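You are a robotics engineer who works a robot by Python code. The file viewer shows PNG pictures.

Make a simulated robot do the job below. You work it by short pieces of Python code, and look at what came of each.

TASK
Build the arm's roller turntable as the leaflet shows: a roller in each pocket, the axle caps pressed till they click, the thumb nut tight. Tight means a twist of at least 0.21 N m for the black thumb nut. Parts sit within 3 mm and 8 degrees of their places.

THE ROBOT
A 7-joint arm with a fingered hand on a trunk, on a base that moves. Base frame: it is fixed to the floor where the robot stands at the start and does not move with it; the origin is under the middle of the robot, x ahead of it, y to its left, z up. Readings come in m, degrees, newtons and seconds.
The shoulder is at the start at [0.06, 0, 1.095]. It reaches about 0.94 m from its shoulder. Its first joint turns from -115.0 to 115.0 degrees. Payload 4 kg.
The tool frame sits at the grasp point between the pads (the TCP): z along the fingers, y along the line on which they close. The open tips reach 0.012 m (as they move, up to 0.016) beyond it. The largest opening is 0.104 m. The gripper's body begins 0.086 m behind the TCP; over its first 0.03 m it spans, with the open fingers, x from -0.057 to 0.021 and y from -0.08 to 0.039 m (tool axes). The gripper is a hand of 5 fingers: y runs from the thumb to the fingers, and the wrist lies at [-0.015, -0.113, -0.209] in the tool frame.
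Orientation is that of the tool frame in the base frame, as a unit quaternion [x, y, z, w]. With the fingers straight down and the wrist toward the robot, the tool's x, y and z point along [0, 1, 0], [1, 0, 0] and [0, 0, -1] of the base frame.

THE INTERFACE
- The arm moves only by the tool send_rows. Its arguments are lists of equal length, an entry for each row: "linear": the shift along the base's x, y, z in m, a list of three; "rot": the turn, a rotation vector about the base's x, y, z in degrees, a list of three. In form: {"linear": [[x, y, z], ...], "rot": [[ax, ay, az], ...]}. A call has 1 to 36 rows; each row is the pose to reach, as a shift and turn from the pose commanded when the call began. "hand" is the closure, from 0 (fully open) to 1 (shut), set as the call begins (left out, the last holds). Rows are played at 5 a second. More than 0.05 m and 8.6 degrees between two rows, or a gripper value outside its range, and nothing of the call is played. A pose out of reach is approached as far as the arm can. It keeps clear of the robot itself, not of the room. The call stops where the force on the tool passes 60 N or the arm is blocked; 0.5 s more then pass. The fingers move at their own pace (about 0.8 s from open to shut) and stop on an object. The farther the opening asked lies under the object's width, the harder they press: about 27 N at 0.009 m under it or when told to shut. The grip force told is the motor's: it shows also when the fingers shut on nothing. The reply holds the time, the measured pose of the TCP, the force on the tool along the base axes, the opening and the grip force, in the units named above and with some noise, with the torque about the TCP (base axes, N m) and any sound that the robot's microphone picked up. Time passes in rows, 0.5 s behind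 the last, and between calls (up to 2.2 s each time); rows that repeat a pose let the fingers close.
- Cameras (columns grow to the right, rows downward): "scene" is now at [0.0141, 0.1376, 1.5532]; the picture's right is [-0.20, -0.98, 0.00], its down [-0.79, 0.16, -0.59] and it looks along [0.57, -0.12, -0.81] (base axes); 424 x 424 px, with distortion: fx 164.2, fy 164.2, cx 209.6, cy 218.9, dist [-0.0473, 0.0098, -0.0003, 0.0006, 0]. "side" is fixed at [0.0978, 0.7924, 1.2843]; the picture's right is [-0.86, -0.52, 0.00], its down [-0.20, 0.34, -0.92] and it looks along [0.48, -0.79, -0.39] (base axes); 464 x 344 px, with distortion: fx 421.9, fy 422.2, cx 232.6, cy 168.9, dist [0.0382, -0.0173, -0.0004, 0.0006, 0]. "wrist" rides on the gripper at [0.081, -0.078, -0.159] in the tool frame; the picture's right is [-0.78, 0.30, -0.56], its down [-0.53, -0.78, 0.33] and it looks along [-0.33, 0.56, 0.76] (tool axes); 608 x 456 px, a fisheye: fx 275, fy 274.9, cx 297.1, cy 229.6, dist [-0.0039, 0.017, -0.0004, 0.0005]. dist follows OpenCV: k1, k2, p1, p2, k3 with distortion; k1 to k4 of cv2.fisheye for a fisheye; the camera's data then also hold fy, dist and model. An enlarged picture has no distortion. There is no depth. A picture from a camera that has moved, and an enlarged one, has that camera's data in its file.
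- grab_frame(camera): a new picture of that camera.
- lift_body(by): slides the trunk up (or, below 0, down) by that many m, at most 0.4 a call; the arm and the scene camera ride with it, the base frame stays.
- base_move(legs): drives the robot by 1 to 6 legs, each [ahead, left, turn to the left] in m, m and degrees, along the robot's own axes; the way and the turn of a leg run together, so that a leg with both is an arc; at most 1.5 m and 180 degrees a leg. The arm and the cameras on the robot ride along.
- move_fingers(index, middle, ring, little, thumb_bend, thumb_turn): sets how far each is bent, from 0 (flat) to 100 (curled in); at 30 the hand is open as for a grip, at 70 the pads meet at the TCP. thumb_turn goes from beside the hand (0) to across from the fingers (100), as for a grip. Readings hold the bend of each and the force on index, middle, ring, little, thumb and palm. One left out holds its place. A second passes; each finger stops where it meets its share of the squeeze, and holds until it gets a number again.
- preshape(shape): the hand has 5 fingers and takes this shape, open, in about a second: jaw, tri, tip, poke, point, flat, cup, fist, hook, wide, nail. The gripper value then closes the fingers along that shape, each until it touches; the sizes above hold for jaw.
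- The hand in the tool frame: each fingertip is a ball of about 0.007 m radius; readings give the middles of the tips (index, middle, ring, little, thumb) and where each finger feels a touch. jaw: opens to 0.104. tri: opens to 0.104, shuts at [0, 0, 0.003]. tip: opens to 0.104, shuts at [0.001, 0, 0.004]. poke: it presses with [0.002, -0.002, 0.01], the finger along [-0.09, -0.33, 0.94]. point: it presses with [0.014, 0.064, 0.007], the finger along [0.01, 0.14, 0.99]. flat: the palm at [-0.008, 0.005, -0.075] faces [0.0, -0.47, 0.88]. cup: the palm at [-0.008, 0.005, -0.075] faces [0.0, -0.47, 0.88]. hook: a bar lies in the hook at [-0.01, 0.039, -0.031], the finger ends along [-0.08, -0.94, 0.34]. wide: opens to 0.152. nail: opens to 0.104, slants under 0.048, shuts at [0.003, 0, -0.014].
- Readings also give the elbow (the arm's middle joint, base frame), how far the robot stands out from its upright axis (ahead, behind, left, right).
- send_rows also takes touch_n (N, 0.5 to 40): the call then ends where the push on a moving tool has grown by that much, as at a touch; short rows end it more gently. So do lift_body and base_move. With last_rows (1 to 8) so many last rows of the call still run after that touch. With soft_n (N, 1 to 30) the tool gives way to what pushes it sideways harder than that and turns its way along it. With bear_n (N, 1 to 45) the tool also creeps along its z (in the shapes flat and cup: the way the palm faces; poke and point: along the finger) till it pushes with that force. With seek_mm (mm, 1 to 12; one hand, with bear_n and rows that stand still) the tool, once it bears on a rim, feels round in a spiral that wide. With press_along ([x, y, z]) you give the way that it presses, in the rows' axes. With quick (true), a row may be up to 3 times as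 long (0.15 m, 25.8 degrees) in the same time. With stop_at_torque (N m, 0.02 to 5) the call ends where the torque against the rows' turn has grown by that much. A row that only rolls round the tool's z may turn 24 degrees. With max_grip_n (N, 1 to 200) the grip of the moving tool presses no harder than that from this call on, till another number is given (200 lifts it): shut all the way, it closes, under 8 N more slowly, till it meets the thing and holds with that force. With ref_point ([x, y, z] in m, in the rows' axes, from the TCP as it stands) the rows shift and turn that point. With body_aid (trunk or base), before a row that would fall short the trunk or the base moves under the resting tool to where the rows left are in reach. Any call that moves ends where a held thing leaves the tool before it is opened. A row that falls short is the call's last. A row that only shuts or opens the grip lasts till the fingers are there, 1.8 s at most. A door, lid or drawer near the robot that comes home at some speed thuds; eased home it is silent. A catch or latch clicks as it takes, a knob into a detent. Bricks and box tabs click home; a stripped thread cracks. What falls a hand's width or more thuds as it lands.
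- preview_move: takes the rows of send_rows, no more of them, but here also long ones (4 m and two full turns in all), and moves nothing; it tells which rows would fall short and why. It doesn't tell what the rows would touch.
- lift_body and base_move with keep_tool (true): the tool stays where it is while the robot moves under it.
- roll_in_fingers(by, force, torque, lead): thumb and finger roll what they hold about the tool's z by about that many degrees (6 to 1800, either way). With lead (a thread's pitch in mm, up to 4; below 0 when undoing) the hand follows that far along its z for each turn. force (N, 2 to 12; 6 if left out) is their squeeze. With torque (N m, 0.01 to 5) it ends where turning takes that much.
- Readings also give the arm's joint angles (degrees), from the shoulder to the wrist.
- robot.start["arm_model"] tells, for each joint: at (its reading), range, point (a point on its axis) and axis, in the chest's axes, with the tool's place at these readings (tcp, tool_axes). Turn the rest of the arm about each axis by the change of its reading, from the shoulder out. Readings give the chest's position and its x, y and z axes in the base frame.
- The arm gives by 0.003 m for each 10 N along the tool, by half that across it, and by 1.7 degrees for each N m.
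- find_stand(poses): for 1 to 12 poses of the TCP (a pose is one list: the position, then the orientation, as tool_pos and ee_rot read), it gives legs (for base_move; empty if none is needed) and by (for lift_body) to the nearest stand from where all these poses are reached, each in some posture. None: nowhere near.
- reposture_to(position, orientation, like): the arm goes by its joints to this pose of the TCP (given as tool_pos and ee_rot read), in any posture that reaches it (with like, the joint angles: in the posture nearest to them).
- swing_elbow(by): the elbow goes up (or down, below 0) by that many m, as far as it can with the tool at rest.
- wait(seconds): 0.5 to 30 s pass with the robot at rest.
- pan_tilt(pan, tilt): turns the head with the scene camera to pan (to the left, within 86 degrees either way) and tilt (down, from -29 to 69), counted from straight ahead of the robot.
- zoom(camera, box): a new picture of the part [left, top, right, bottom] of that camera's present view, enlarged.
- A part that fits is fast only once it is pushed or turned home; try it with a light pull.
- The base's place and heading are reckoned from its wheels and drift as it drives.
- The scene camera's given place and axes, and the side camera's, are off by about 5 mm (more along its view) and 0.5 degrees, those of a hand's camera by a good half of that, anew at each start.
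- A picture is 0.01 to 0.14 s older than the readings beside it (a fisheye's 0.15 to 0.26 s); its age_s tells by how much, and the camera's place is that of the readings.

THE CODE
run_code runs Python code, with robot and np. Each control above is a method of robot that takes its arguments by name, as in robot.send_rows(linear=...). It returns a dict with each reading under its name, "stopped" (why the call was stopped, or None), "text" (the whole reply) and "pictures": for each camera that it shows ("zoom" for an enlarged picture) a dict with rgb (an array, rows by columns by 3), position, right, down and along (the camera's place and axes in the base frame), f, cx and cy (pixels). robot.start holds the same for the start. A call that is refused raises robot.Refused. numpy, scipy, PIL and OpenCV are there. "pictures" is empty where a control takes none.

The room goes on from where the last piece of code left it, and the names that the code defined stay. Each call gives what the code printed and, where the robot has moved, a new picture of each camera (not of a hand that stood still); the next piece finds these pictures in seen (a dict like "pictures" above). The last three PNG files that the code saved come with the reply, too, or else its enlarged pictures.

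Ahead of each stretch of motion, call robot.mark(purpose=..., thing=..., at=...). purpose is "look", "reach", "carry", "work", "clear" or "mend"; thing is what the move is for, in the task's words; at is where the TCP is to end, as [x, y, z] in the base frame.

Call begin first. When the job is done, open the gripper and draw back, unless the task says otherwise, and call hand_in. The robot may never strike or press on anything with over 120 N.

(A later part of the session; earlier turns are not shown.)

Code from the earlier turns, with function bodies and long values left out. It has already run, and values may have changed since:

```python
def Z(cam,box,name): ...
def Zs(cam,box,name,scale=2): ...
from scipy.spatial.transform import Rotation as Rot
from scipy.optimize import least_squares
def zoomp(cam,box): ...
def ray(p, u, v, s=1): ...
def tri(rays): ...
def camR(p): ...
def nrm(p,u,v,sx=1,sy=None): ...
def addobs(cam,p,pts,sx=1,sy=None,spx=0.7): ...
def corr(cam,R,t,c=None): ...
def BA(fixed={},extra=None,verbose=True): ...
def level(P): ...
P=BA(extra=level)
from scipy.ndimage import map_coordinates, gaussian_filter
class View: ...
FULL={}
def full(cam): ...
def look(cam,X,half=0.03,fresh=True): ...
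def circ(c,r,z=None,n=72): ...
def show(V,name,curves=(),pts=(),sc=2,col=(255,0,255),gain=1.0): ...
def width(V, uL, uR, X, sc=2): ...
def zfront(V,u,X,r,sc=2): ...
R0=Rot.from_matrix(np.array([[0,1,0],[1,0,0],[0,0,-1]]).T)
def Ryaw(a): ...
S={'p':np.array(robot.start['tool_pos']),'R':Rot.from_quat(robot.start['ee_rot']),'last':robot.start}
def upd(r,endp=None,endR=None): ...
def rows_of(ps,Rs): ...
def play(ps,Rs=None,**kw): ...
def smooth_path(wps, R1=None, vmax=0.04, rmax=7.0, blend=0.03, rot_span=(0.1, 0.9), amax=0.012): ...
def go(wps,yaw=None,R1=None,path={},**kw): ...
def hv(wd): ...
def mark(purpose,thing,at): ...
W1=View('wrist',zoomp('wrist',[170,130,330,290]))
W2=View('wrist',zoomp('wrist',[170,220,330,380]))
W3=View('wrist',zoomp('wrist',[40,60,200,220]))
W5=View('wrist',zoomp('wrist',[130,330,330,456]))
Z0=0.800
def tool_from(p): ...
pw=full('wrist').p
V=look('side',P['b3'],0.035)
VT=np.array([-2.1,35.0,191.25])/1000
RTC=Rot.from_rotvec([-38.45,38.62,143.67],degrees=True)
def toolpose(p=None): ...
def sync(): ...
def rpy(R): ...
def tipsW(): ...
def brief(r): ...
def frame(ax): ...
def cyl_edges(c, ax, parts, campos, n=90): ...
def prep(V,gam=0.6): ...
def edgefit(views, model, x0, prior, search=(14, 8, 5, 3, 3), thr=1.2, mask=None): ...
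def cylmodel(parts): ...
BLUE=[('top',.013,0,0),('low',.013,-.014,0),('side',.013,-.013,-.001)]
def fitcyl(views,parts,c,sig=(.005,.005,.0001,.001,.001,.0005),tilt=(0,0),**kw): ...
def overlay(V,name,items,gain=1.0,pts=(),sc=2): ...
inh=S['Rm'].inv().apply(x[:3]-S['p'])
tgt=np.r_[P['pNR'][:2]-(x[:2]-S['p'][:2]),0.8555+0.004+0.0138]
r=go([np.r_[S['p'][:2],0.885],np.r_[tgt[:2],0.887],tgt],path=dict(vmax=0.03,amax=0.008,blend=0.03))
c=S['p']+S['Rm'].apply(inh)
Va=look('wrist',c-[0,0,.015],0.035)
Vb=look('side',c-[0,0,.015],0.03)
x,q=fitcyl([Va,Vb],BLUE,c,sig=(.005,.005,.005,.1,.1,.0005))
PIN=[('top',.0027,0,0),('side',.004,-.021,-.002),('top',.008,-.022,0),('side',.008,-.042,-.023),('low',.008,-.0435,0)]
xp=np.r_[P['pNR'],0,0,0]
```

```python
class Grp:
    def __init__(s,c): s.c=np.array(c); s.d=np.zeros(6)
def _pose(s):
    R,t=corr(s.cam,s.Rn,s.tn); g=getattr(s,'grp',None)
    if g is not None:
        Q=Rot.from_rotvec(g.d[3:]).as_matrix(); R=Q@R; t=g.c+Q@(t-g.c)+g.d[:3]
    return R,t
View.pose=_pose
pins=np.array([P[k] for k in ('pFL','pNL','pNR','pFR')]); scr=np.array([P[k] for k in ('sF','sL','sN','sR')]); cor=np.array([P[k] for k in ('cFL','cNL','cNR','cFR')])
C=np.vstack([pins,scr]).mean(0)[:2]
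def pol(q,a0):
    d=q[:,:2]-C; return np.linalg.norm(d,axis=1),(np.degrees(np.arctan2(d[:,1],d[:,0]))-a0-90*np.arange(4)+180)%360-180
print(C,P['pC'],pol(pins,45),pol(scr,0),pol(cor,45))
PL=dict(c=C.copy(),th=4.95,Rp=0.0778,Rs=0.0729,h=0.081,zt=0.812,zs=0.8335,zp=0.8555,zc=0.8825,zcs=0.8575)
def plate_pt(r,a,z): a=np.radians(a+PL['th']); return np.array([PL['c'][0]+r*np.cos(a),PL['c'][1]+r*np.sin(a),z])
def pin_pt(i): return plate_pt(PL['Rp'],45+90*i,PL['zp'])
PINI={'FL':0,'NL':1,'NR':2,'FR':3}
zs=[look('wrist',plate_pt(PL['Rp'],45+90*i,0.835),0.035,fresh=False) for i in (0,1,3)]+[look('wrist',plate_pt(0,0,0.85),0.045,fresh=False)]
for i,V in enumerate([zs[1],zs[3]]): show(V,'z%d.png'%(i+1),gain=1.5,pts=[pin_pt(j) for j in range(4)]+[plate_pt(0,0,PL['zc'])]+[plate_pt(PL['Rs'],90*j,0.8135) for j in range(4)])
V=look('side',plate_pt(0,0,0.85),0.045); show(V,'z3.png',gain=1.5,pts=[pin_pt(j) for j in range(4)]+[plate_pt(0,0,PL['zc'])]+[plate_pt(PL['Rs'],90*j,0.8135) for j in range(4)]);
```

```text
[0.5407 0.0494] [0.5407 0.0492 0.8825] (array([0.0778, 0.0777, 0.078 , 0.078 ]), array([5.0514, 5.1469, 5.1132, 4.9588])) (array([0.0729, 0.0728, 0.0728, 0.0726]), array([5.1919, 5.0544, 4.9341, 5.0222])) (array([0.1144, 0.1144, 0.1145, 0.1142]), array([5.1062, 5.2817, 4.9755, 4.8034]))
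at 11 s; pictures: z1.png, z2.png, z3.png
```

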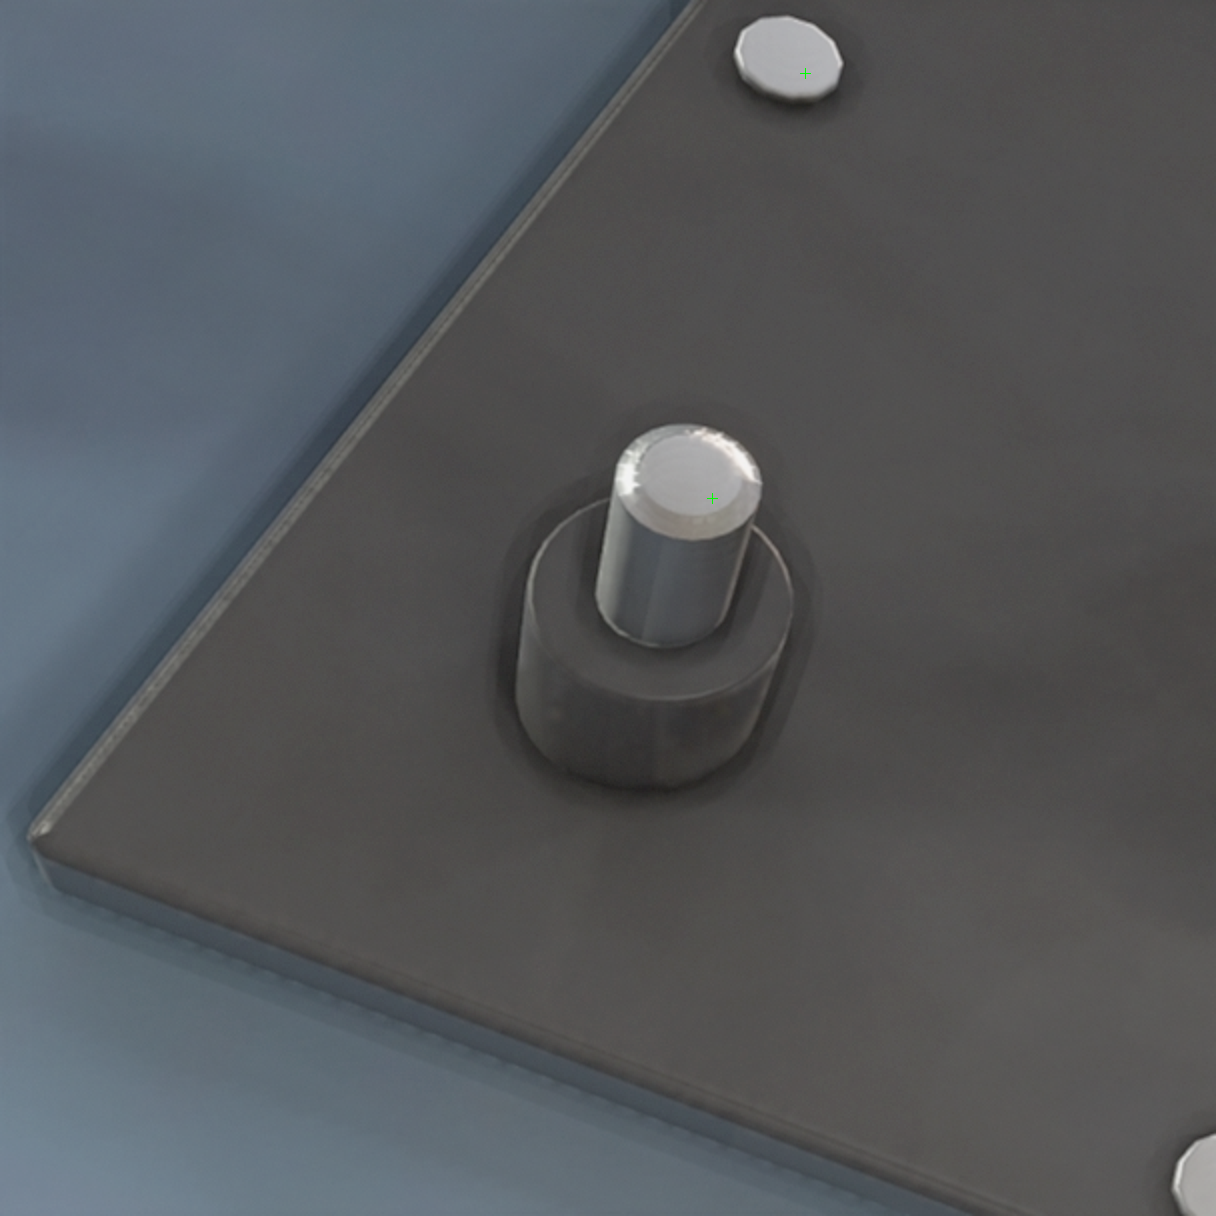

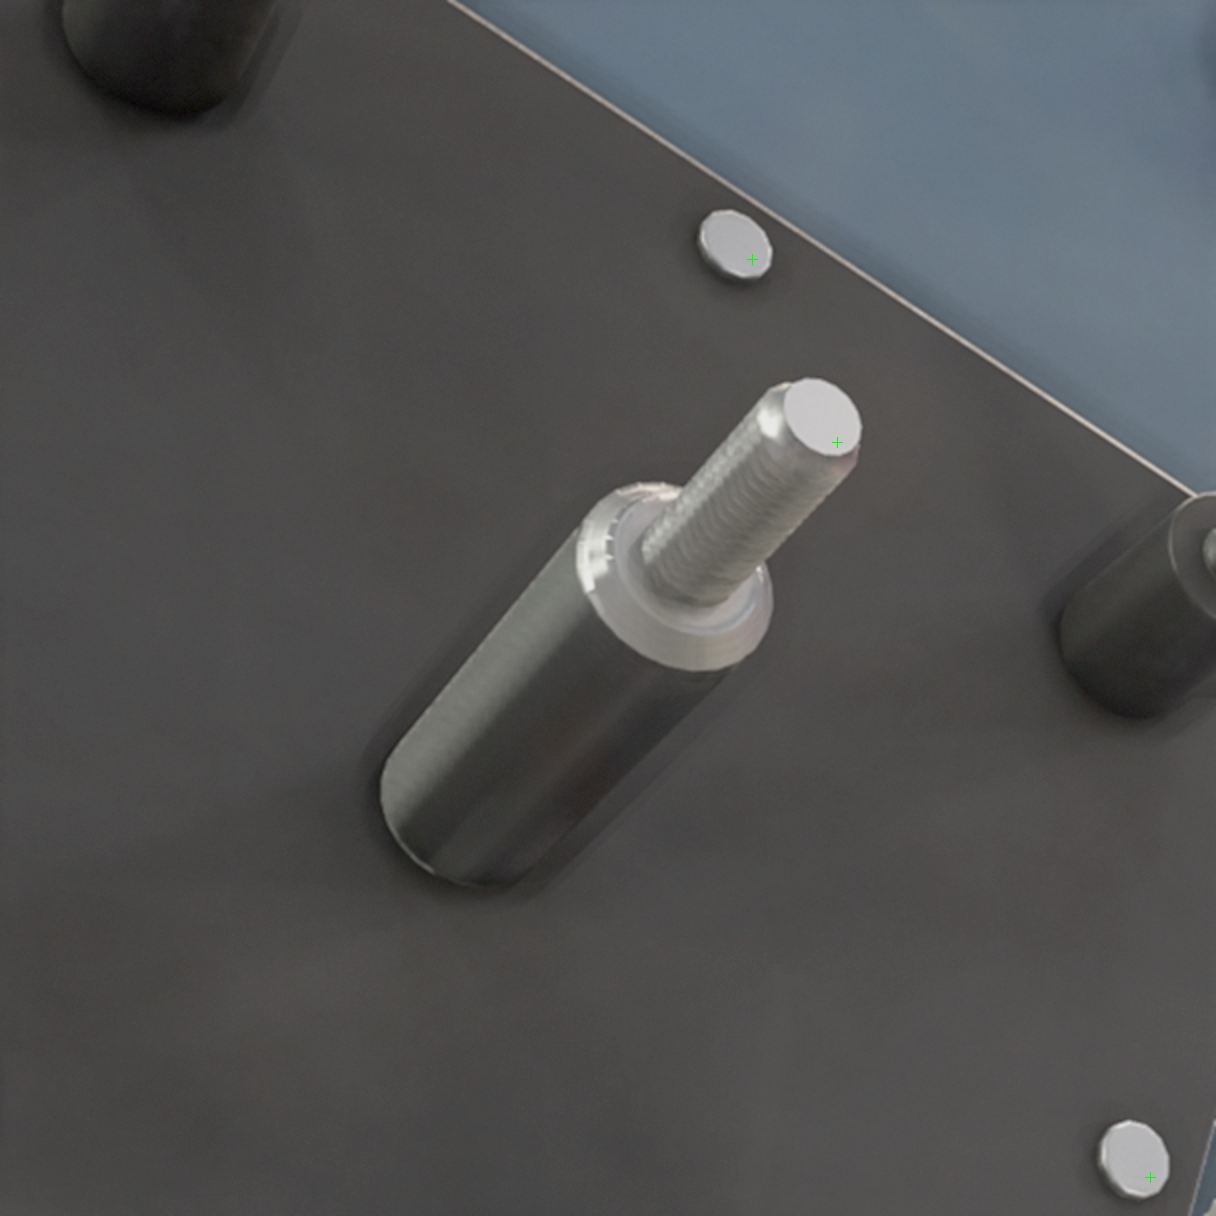

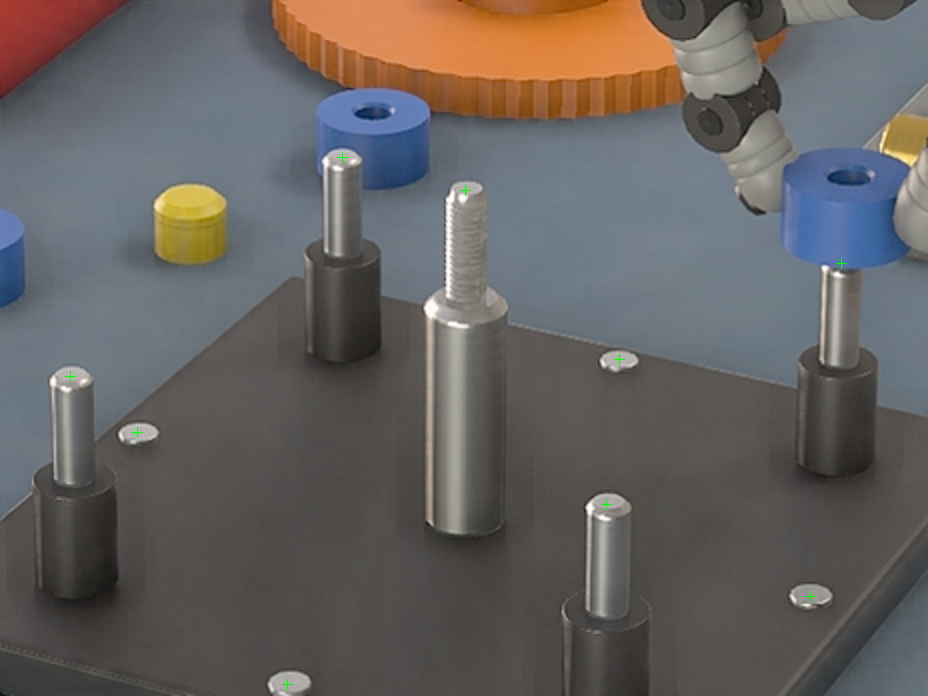

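```python
PL.update(th=5.06,Rp=0.0779,Rs=0.0728,zsc=0.8135,rsc=0.004,rp=0.004,rq=0.008,rc=0.008,zcs=0.8570)
STATE={'pins':[0,0,0,0],'centre':0}
def plate_edges(cp,n=40):
    Xs=[];Ts=[]
    def add(c,parts):
        X,T=cyl_edges(c,[0,0,1],parts,cp,n); Xs.append(X);Ts.append(T)
    for i in range(4):
        add(plate_pt(PL['Rs'],90*i,0),[('far',PL['rsc'],PL['zsc']-.0003,0),('low',PL['rsc'],PL['zsc']-.0003,0)])
        c=plate_pt(PL['Rp'],45+90*i,0); st=STATE['pins'][i]
        if st==0: add(c,[('top',PL['rp'],PL['zp']-.0012,0),('side',PL['rp'],PL['zs']+.002,PL['zp']-.002),('low',PL['rp'],PL['zs'],0),('low',PL['rq'],PL['zs'],0)])
        if st==-1: add(c,[('low',PL['rp'],PL['zs'],0),('top',PL['rq'],PL['zs'],0)])
        if st>=1: add(c,[('top',.01295,PL['zs']+.014,0),('low',.01295,PL['zs'],0)])
        if st==1: add(c,[('top',PL['rp'],PL['zp']-.0012,0)])
    if STATE['centre']==0:
        add(plate_pt(0,0,0),[('top',.0028,PL['zc'],0),('low',PL['rc'],PL['zcs'],0),('side',PL['rc'],PL['zt']+.01,PL['zcs']-.002),('side',PL['rc'],PL['zt']+.015,PL['zcs']-.004)])
    elif STATE['centre']==1: add(plate_pt(0,0,0),[('top',.0028,PL['zc'],0)])
    return np.vstack(Xs),np.vstack(Ts)
def coarse(views,edges,setter,rng=0.004,step=0.0005):
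    best=(-1,None); G=[]
    for V in views:
        g=prep(V); k=V.f/0.2*1e-3
        if not hasattr(V,'gm'):
            V.gm=gaussian_filter(np.sqrt(np.sqrt(sum(np.gradient(c,axis=0)**2+np.gradient(c,axis=1)**2 for c in g))),max(0.6,k*0.25))
        G.append(edges(V.pose()[1])[0])
    for dx in np.arange(-rng,rng+1e-9,step):
        for dy in np.arange(-rng,rng+1e-9,step):
            s=0
            for V,X in zip(views,G):
                uv=V.proj(X+[dx,dy,0]); s+=map_coordinates(V.gm,[uv[:,1],uv[:,0]],order=1,cval=0.7).sum()
            if s>best[0]: best=(s,np.array([dx,dy,0]))
    return best[1]
def localize(views,edges=plate_edges,sig=(.002,.002,.002,.002,.002,.002)):
    g=Grp(S['p'])
    for V in views: V.grp=g
    g.d[:3]=-coarse(views,edges,None)
    def m(x,cp): g.d[:]=x; return edges(cp)
    x,q=edgefit(views,m,g.d.copy(),sig,search=(8,5,3,3)); g.d[:]=x
    print('loc d',(x[:3]*1000).round(2),np.degrees(x[3:]).round(2),q); return g
STATE['pins'][2]=-1
wv=zs+[Va]
G1=localize(wv)
keys=['zp','zs','zc','zcs','zsc','rp','rq','rc','rsc','Rp','Rs']
Sv=[V,Vb]
def mj(x,cp):
    G1.d[:]=x[:6]
    for k,v in zip(keys,x[6:]): PL[k]=v
    return plate_edges(cp)
x,q=edgefit(wv+Sv+[W1,W2,W3,W5],mj,np.r_[G1.d,[PL[k] for k in keys]],np.r_[[.002]*6,[.001]*len(keys)],search=(8,5,3,3)); mj(x,np.zeros(3)); print(q,G1.d*1000,{k:round(PL[k]*1000,2) for k in keys})
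xw,q=fitcyl([Va],BLUE,c+G1.d[:3],sig=(.005,.005,.0002,.1,.1,.0005)); print('wrist',xw*1000,q)
x,q=fitcyl([Va,Vb],BLUE,xw[:3],sig=(.005,.005,.005,.1,.1,.0005)); print('both',x*1000,q,'pin',pin_pt(2))
show(Va,'z1.png',curves=[plate_edges(Va.pose()[1])[0],cylmodel(BLUE)(x,Va.pose()[1])[0]],gain=1.4)
show(Vb,'z2.png',curves=[plate_edges(Vb.pose()[1])[0],cylmodel(BLUE)(x,Vb.pose()[1])[0]],gain=1.4);
```

```text
loc d [-0.81 -1.74 -0.52] [-0.1  -0.1  -0.08] (441, 594, 0.61)
(1496, 1885, 0.4) [-0.5669 -1.8029 -0.1331 -1.3295 -0.1268 -1.1553] {'zp': np.float64(856.06), 'zs': np.float64(834.1), 'zc': np.float64(882.97), 'zcs': np.float64(858.06), 'zsc': np.float64(813.89), 'rp': np.float64(3.96), 'rq': np.float64(8.01), 'rc': np.float64(7.94), 'rsc': np.float64(3.9), 'Rp': np.float64(77.79), 'Rs': np.float64(72.62)}
wrist [490.9807 -11.0723 874.3621  -1.0714  -3.976   -0.0616] (123, 142, 0.16)
both [491.0905 -11.2117 874.0957  -1.2191  -4.7809  -0.0406] (209, 296, 0.44) pin [ 0.4908 -0.0102  0.8561]
at 11 s; pictures: z1.png, z2.png
```

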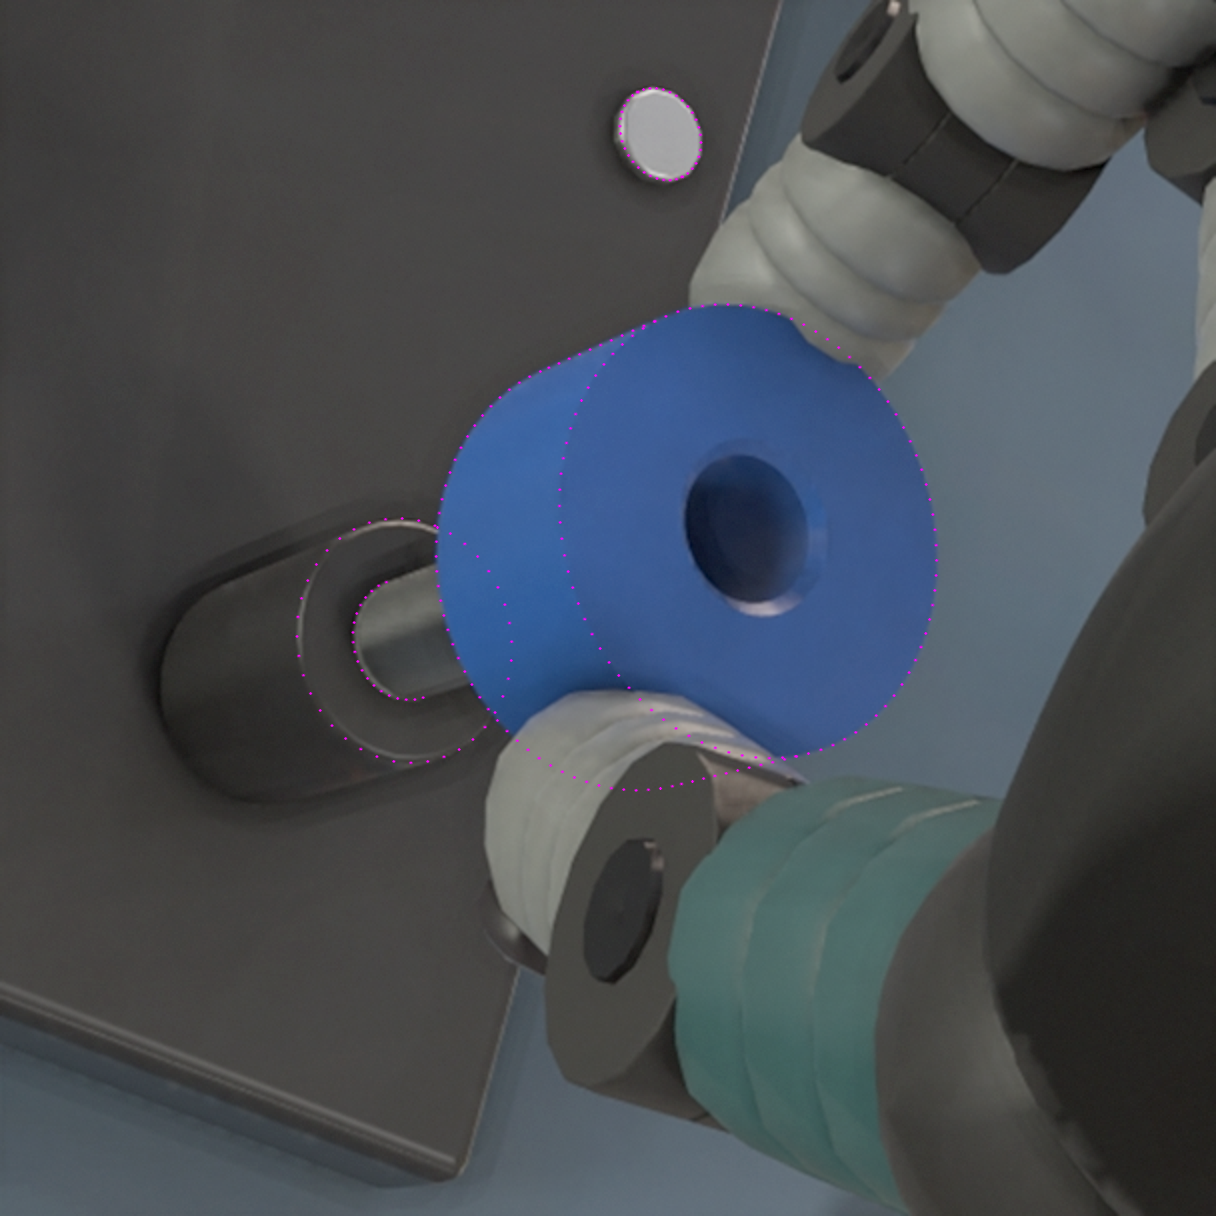

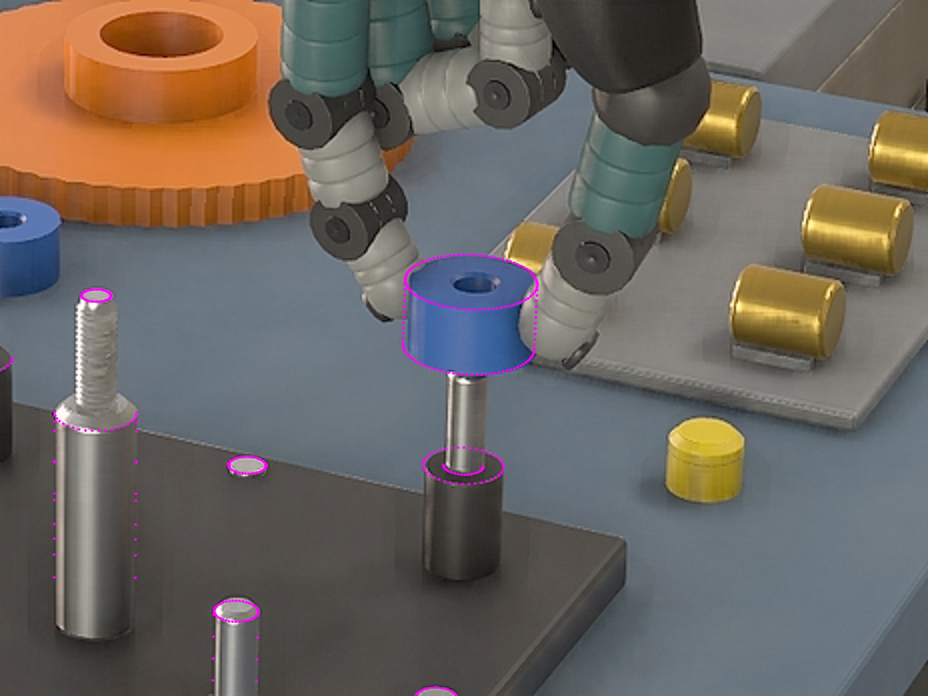

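```python
print(S['p'],toolpose()[0])
r=robot.wait(seconds=0.5); upd(r); brief(r); print(r['chest position'],r['chest axes'],r['robot x, y, heading'])
print(sync(),rpy(S['Rm']))
def wviews(extra=()):
    out=[]
    for X,h in [(plate_pt(PL['Rp'],45+90*i,0.835),0.035) for i in range(4)]+[(plate_pt(0,0,0.85),0.045)]:
        uv=FULL['wrist'].proj(X)[0]
        if 50<uv[0]<330 and 45<uv[1]<410: out.append(look('wrist',X,h,fresh=False))
    return out+list(extra)
c=S['p']+S['Rm'].apply(inh)
Va=look('wrist',c-[0,0,.015],0.035); Vb=look('side',c-[0,0,.015],0.03)
G1=localize(wviews([Va]))
xw,q=fitcyl([Va],BLUE,c+G1.d[:3],sig=(.005,.005,.0002,.1,.1,.0005)); print('wrist',xw*1000,q)
xs,q=fitcyl([Vb],BLUE,xw[:3],sig=(.005,.005,.0002,.001,.001,.0001)); print('side',xs*1000,q,'pin',pin_pt(2))
show(Vb,'z2.png',curves=[plate_edges(Vb.pose()[1])[0],cylmodel(BLUE)(xw,Vb.pose()[1])[0]],gain=1.4);
```

```text
[ 0.4922 -0.0089  0.8743] [ 0.4922 -0.0089  0.8743]
stopped=None time_s=11.9 tool_pos=[0.4926, -0.0098, 0.8733] ft_force=[-1.2, -0.4, 0.6] moment=[-0.02, 0.0, -0.02] gripper_width=0.0227 gripper_force=10.1 finger forces=[9.2, 0.0, 0.0, 0.0, 9.3, 0.0] joint angles=[29.1, 32.3, 27.8, 125.9, 34.9, -15.0, -46.7] tips [0.0002, 0.0162, 0.0042] [0.0001, -0.0197, 0.0036]
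  extra {'mean force': [-0.41, -0.09, -0.1], 'touch': [[0.0, 0.0115, 0.0045], None, None, None, [-0.0004, -0.0142, 0.0031]]}
[0.001, 0.0002, 1.0943] [[1.0, 0.0, -0.0012], [0.0, 1.0, -0.0003], [0.0012, 0.0003, 1.0]] [-0.0023, -0.0024, -0.2]
[ 0.4922 -0.0087  0.8743] [-0.23  0.12 -0.  ]
loc d [-1.35 -1.18 -0.32] [-0.08 -0.04 -0.04] (558, 660, 0.37)
wrist [490.2308 -10.3029 874.1606  -0.9714  -4.2612  -0.0617] (122, 140, 0.16)
side [490.1572 -10.8996 874.1488  -0.0432  -0.1175  -0.1341] (131, 154, 0.19) pin [ 0.4908 -0.0102  0.8561]
at 12 s; pictures: scene, wrist, side, z2.png
```

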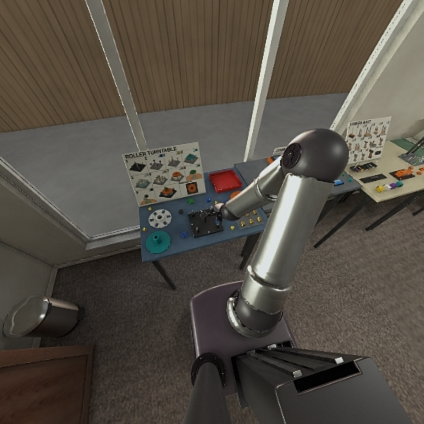

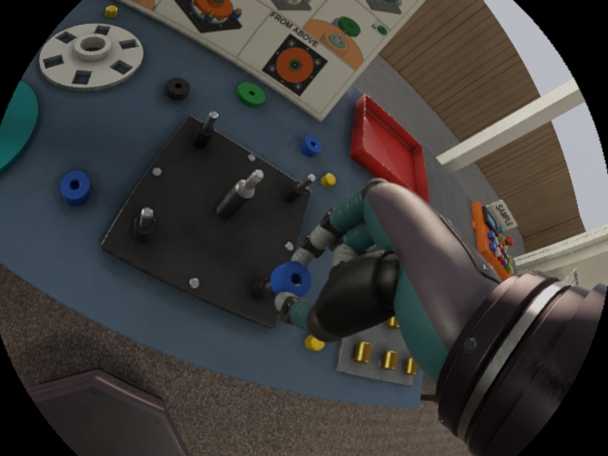

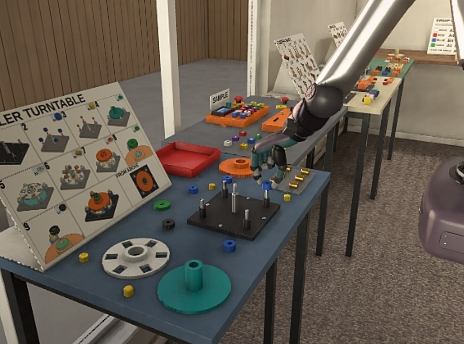

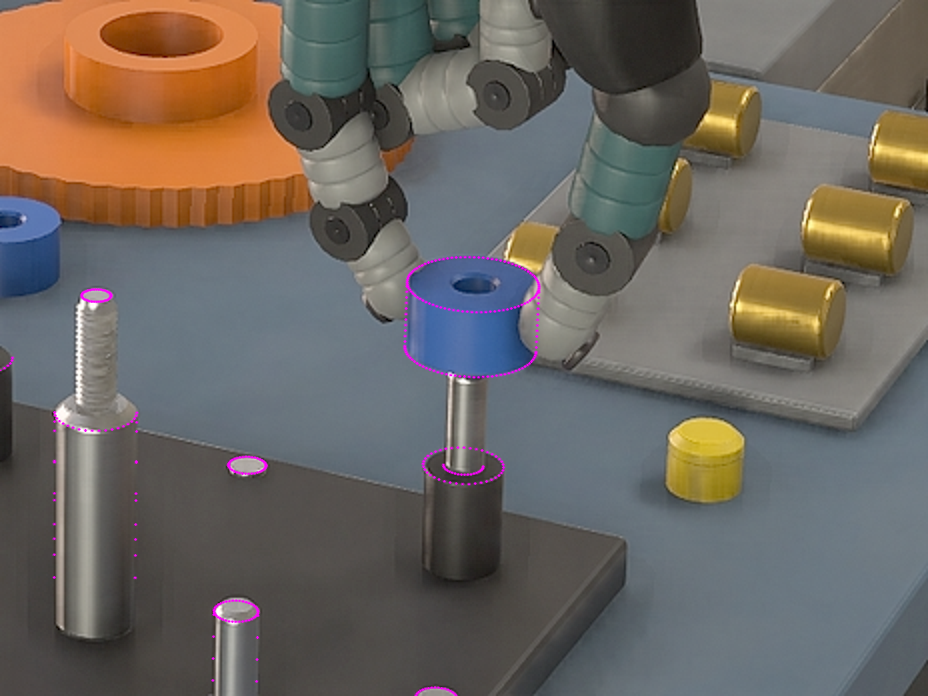

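```python
def smooth_path(wps,R1=None,vmax=0.04,rmax=7.0,blend=0.03,rot_span=(0.1,0.9),amax=0.012,tail=(0.25,0.05),start=None):
    pts=[S['p']]+[np.array(w_,float) for w_ in wps]; dense=[pts[0]]
    for i in range(1,len(pts)-1):
        a,b,c=pts[i-1],pts[i],pts[i+1]; la=np.linalg.norm(b-a); lc=np.linalg.norm(c-b)
        p0=b+(a-b)/la*min(blend,la*(0.9 if i==1 else .5)); p2=b+(c-b)/lc*min(blend,lc*(0.9 if i==len(pts)-2 else .5))
        for t in np.linspace(0,1,15): dense.append((1-t)**2*p0+2*t*(1-t)*b+t*t*p2)
    dense.append(pts[-1]); dense=np.array(dense)
    s=np.r_[0,np.cumsum(np.linalg.norm(np.diff(dense,axis=0),axis=1))]; L=s[-1]
    R1=S['R'] if R1 is None else R1; rv=(R1*S['R'].inv()).as_rotvec(); ang=np.degrees(np.linalg.norm(rv))
    for n in range(2,37-len(tail)):
        k=np.arange(1,n+1); v=np.r_[np.minimum(np.minimum(k,n+1-k),max(1,vmax/amax)).astype(float),tail]; u=np.cumsum(v)/v.sum()
        g=np.clip((u-rot_span[0])/(rot_span[1]-rot_span[0]),0,1)
        if L*v.max()/v.sum()<=vmax and L*v[0]/v.sum()<=amax and ang*np.diff(np.r_[0,g]).max()<=rmax: break
    ps=[np.array([np.interp(x*L,s,dense[:,j]) for j in range(3)]) for x in u]
    Rs=[Rot.from_rotvec(rv*x)*S['R'] for x in g]
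    return ps,Rs
def lower(dxy,dz,first=0.003,step=0.005,**kw):
    # correct sideways within the first few mm, then straight down
    p0=S['p'].copy(); n=max(1,int(np.ceil((dz-first)/step)))
    ps=[p0+np.r_[dxy,-z] for z in np.linspace(first,dz,n+1)]
    return play(ps,**kw)
d=pin_pt(2)[:2]-(xw[:2]+xs[:2])/2; print(d)
mark('carry','blue roller',S['p']+np.r_[d,-0.0265])
r=lower(d,0.0265,first=0.002,touch_n=4); brief(r); print(sync())
c=S['p']+S['Rm'].apply(inh)+G1.d[:3]
Vb=look('side',c-[0,0,.005],0.03); xs,q=fitcyl([Vb],BLUE,np.r_[pin_pt(2)[:2],c[2]],sig=(.0003,.0003,.003,.05,.05,.0001)); print(c,xs*1000,q); overlay(Vb,'z1.png',[(BLUE,xs)]);
```

```text
[0.0006 0.0004]
stopped=None time_s=13.7 tool_pos=[0.4929, -0.0097, 0.8472] ft_force=[-0.9, 0.2, 0.9] moment=[0.01, 0.02, 0.01] gripper_width=0.0225 gripper_force=10.0 finger forces=[9.0, 0.0, 0.0, 0.0, 10.0, 0.0] joint angles=[30.4, 38.3, 29.2, 125.3, 31.0, -19.8, -45.4] tips [0.0002, 0.0162, 0.0042] [-0.0016, -0.0188, 0.0018]
  extra {'touch': [[-0.0009, 0.012, 0.0044], None, None, None, [-0.0003, -0.0136, 0.002]]}
[ 0.4931 -0.0098  0.8469]
[ 0.4906 -0.0117  0.8469] [490.708  -10.2994 848.2263  -0.7427  -7.5791  -0.1304] (135, 155, 0.23)
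at 14 s; pictures: scene, wrist, side, z1.png
```

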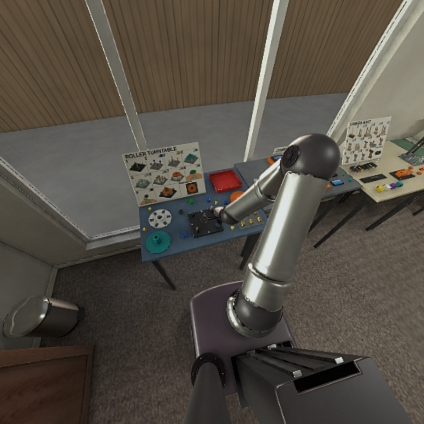

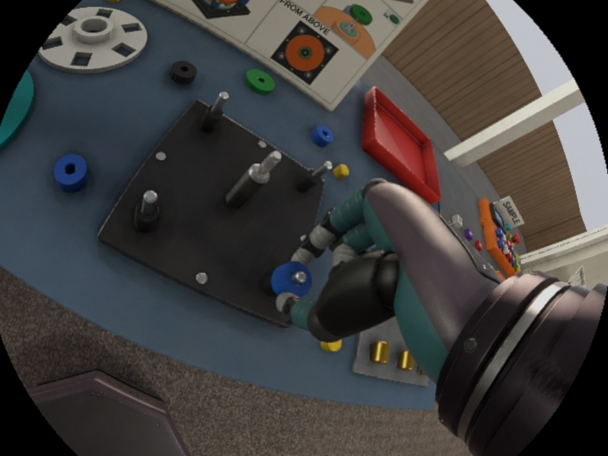

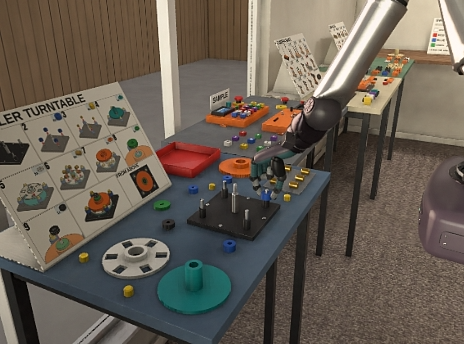

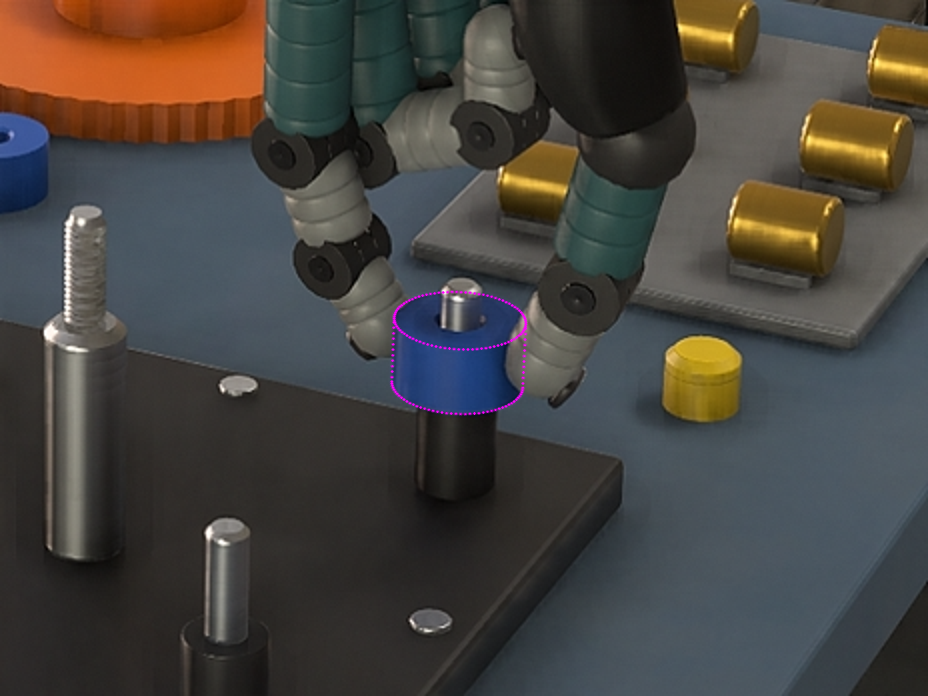

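```python
LOG=[]
def locate(extra=(),tag=''):
    sync(); g=localize(wviews(extra)); S['true']=S['p']+g.d[:3]; S['g']=g
    LOG.append((tag,np.array(S['last']['tool_pos']),S['p'].copy(),S['true'].copy(),S['last']['joint angles']))
    print(tag,'true',S['true']*1000,'true-read',((S['true']-S['last']['tool_pos'])*1000).round(2),'rpy',rpy(Rot.from_rotvec(g.d[3:])*S['Rm']))
    return g
STATE['pins'][2]=1
locate(tag='seat1')
def release_go(wps,width,yaw=None,path={},**kw):
    ps,Rs=smooth_path(wps,None if yaw is None else Ryaw(yaw),**path)
    return play([S['p']]+ps,[S['R']]+Rs,hand=hv(width),**kw)
PINCH=np.array([0.0015,-0.0001])   # TCP minus the part's middle, at yaw 0
g2=np.r_[P['b2'][:2]+PINCH,0.8135]
mark('reach','blue roller',g2)
r=release_go([np.r_[S['p'][:2],0.885],np.r_[g2[:2],0.87],g2+[0,0,0.02]],0.044,path=dict(vmax=0.04,amax=0.01,blend=0.035)); brief(r)
g=locate(tag='hov2')
Va=look('wrist',P['b2'],0.03,fresh=False); Va.grp=g
x,q=fitcyl([Va],BLUE,np.r_[P['b2'][:2],0.814]); print(x*1000,q,P['b2']); overlay(Va,'z1.png',[(BLUE,x)]);
```

```text
loc d [-1.5  -0.17  1.3 ] [-0.13 -0.01 -0.13] (476, 624, 0.48)
seat1 true [491.5987 -10.0071 848.2412] true-read [-1.3  -0.31  1.04] rpy [-0.33  0.08 -0.06]
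stopped=None time_s=17.1 tool_pos=[0.6564, -0.1017, 0.8327] ft_force=[-0.4, 1.4, -0.5] moment=[0.03, 0.02, -0.04] gripper_width=0.0452 gripper_force=0.1 finger forces=[0.0, 0.0, 0.1, 0.0, 0.1, 0.0] joint angles=[20.3, 51.6, 9.5, 89.2, 34.4, 4.6, -50.3] tips [0.0003, 0.0287, 0.0038] [0.0001, -0.0297, 0.003]
loc d [-1.84 -0.74  1.94] [-0.14 -0.09 -0.  ] (112, 130, 0.23)
hov2 true [ 654.7593 -101.8078  835.5526] true-read [-1.64 -0.11  2.85] rpy [-0.28  0.11 -0.01]
[ 656.4431 -101.6862  813.9842   -0.3044    0.1447   -0.056 ] (154, 157, 0.14) [ 0.6563 -0.1019  0.8138]
at 17 s; pictures: scene, wrist, side, z1.png
```

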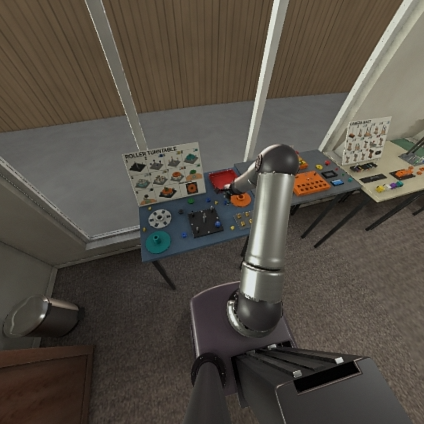

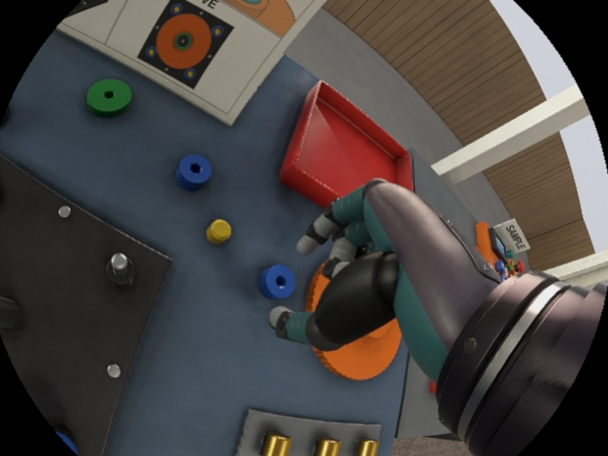

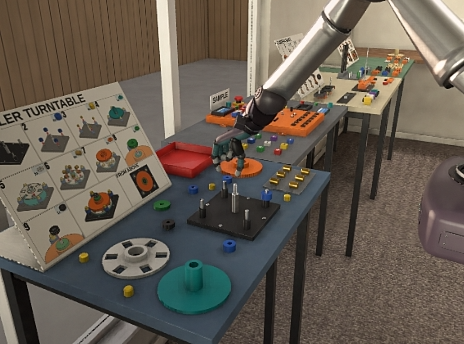

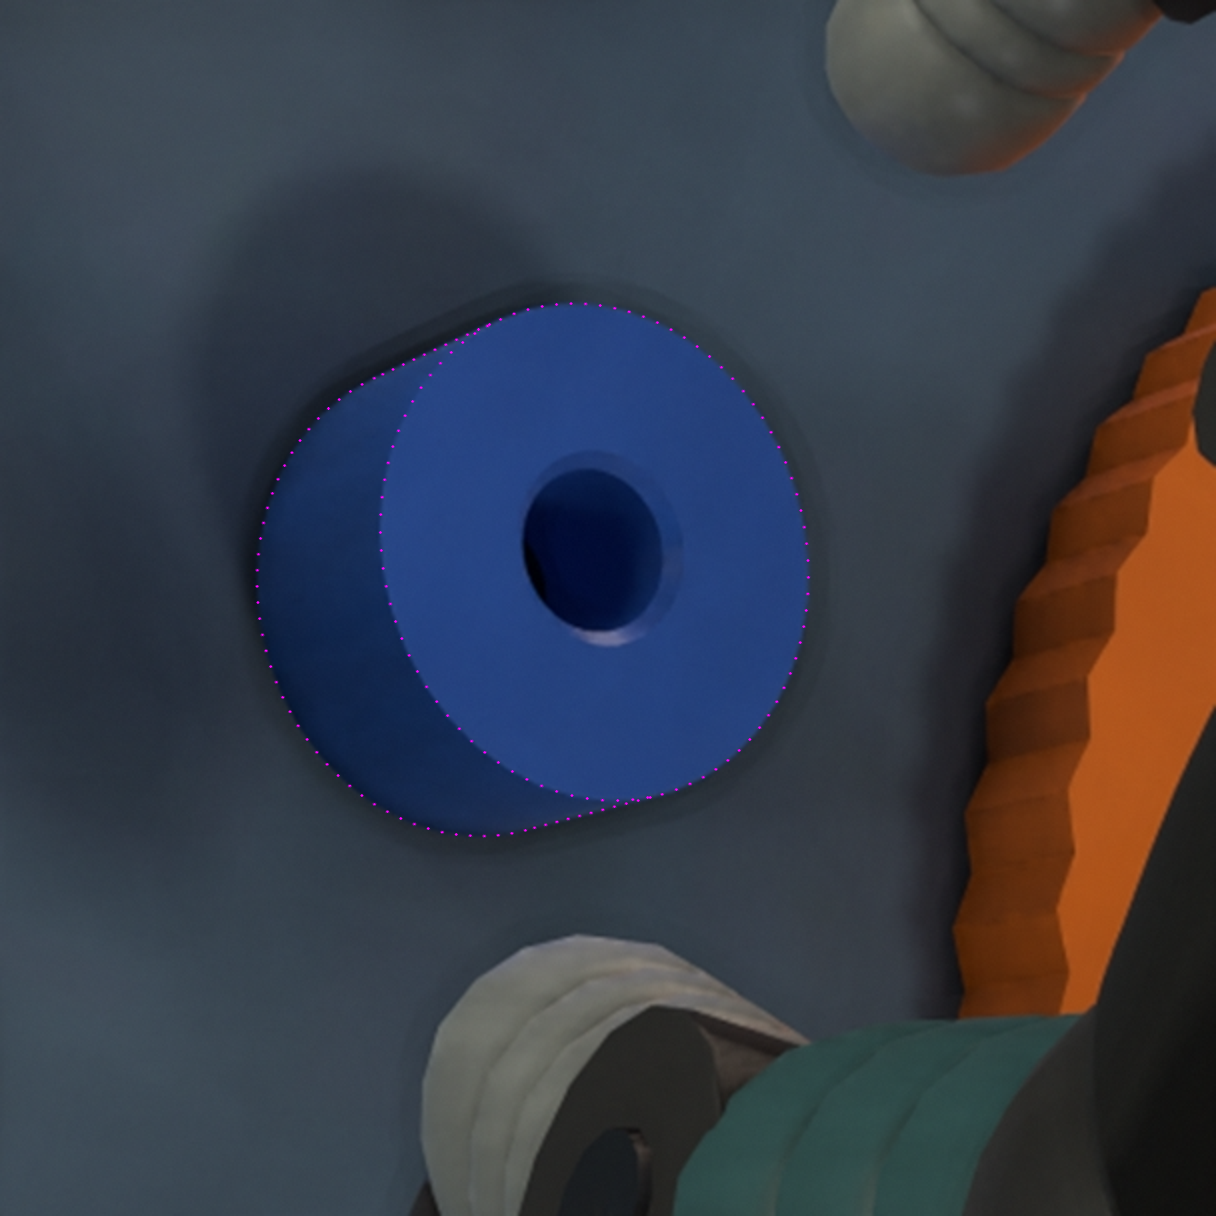

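```python
def tips_true():
    g=S['g']; R=Rot.from_rotvec(g.d[3:])*S['Rm']; return S['true']+R.apply(np.array(S['last']['fingertips']))
def sph(c,r,V):
    d=c-V.pose()[1]; u,v,w_=frame(d); a=np.linspace(0,2*np.pi,40); return c+r*(np.outer(np.cos(a),u)+np.outer(np.sin(a),v))
tt=tips_true()
Vb=look('side',S['true'],0.03); show(Vb,'z1.png',curves=[sph(tt[0],.007,Vb),sph(tt[4],.0075,Vb)],sc=3)
Va=look('wrist',S['true'],0.045,fresh=False); Va.grp=S['g']; show(Va,'z2.png',curves=[sph(tt[0],.007,Va),sph(tt[4],.0075,Va)],sc=2);
```

```text
at 17 s; pictures: z1.png, z2.png
```

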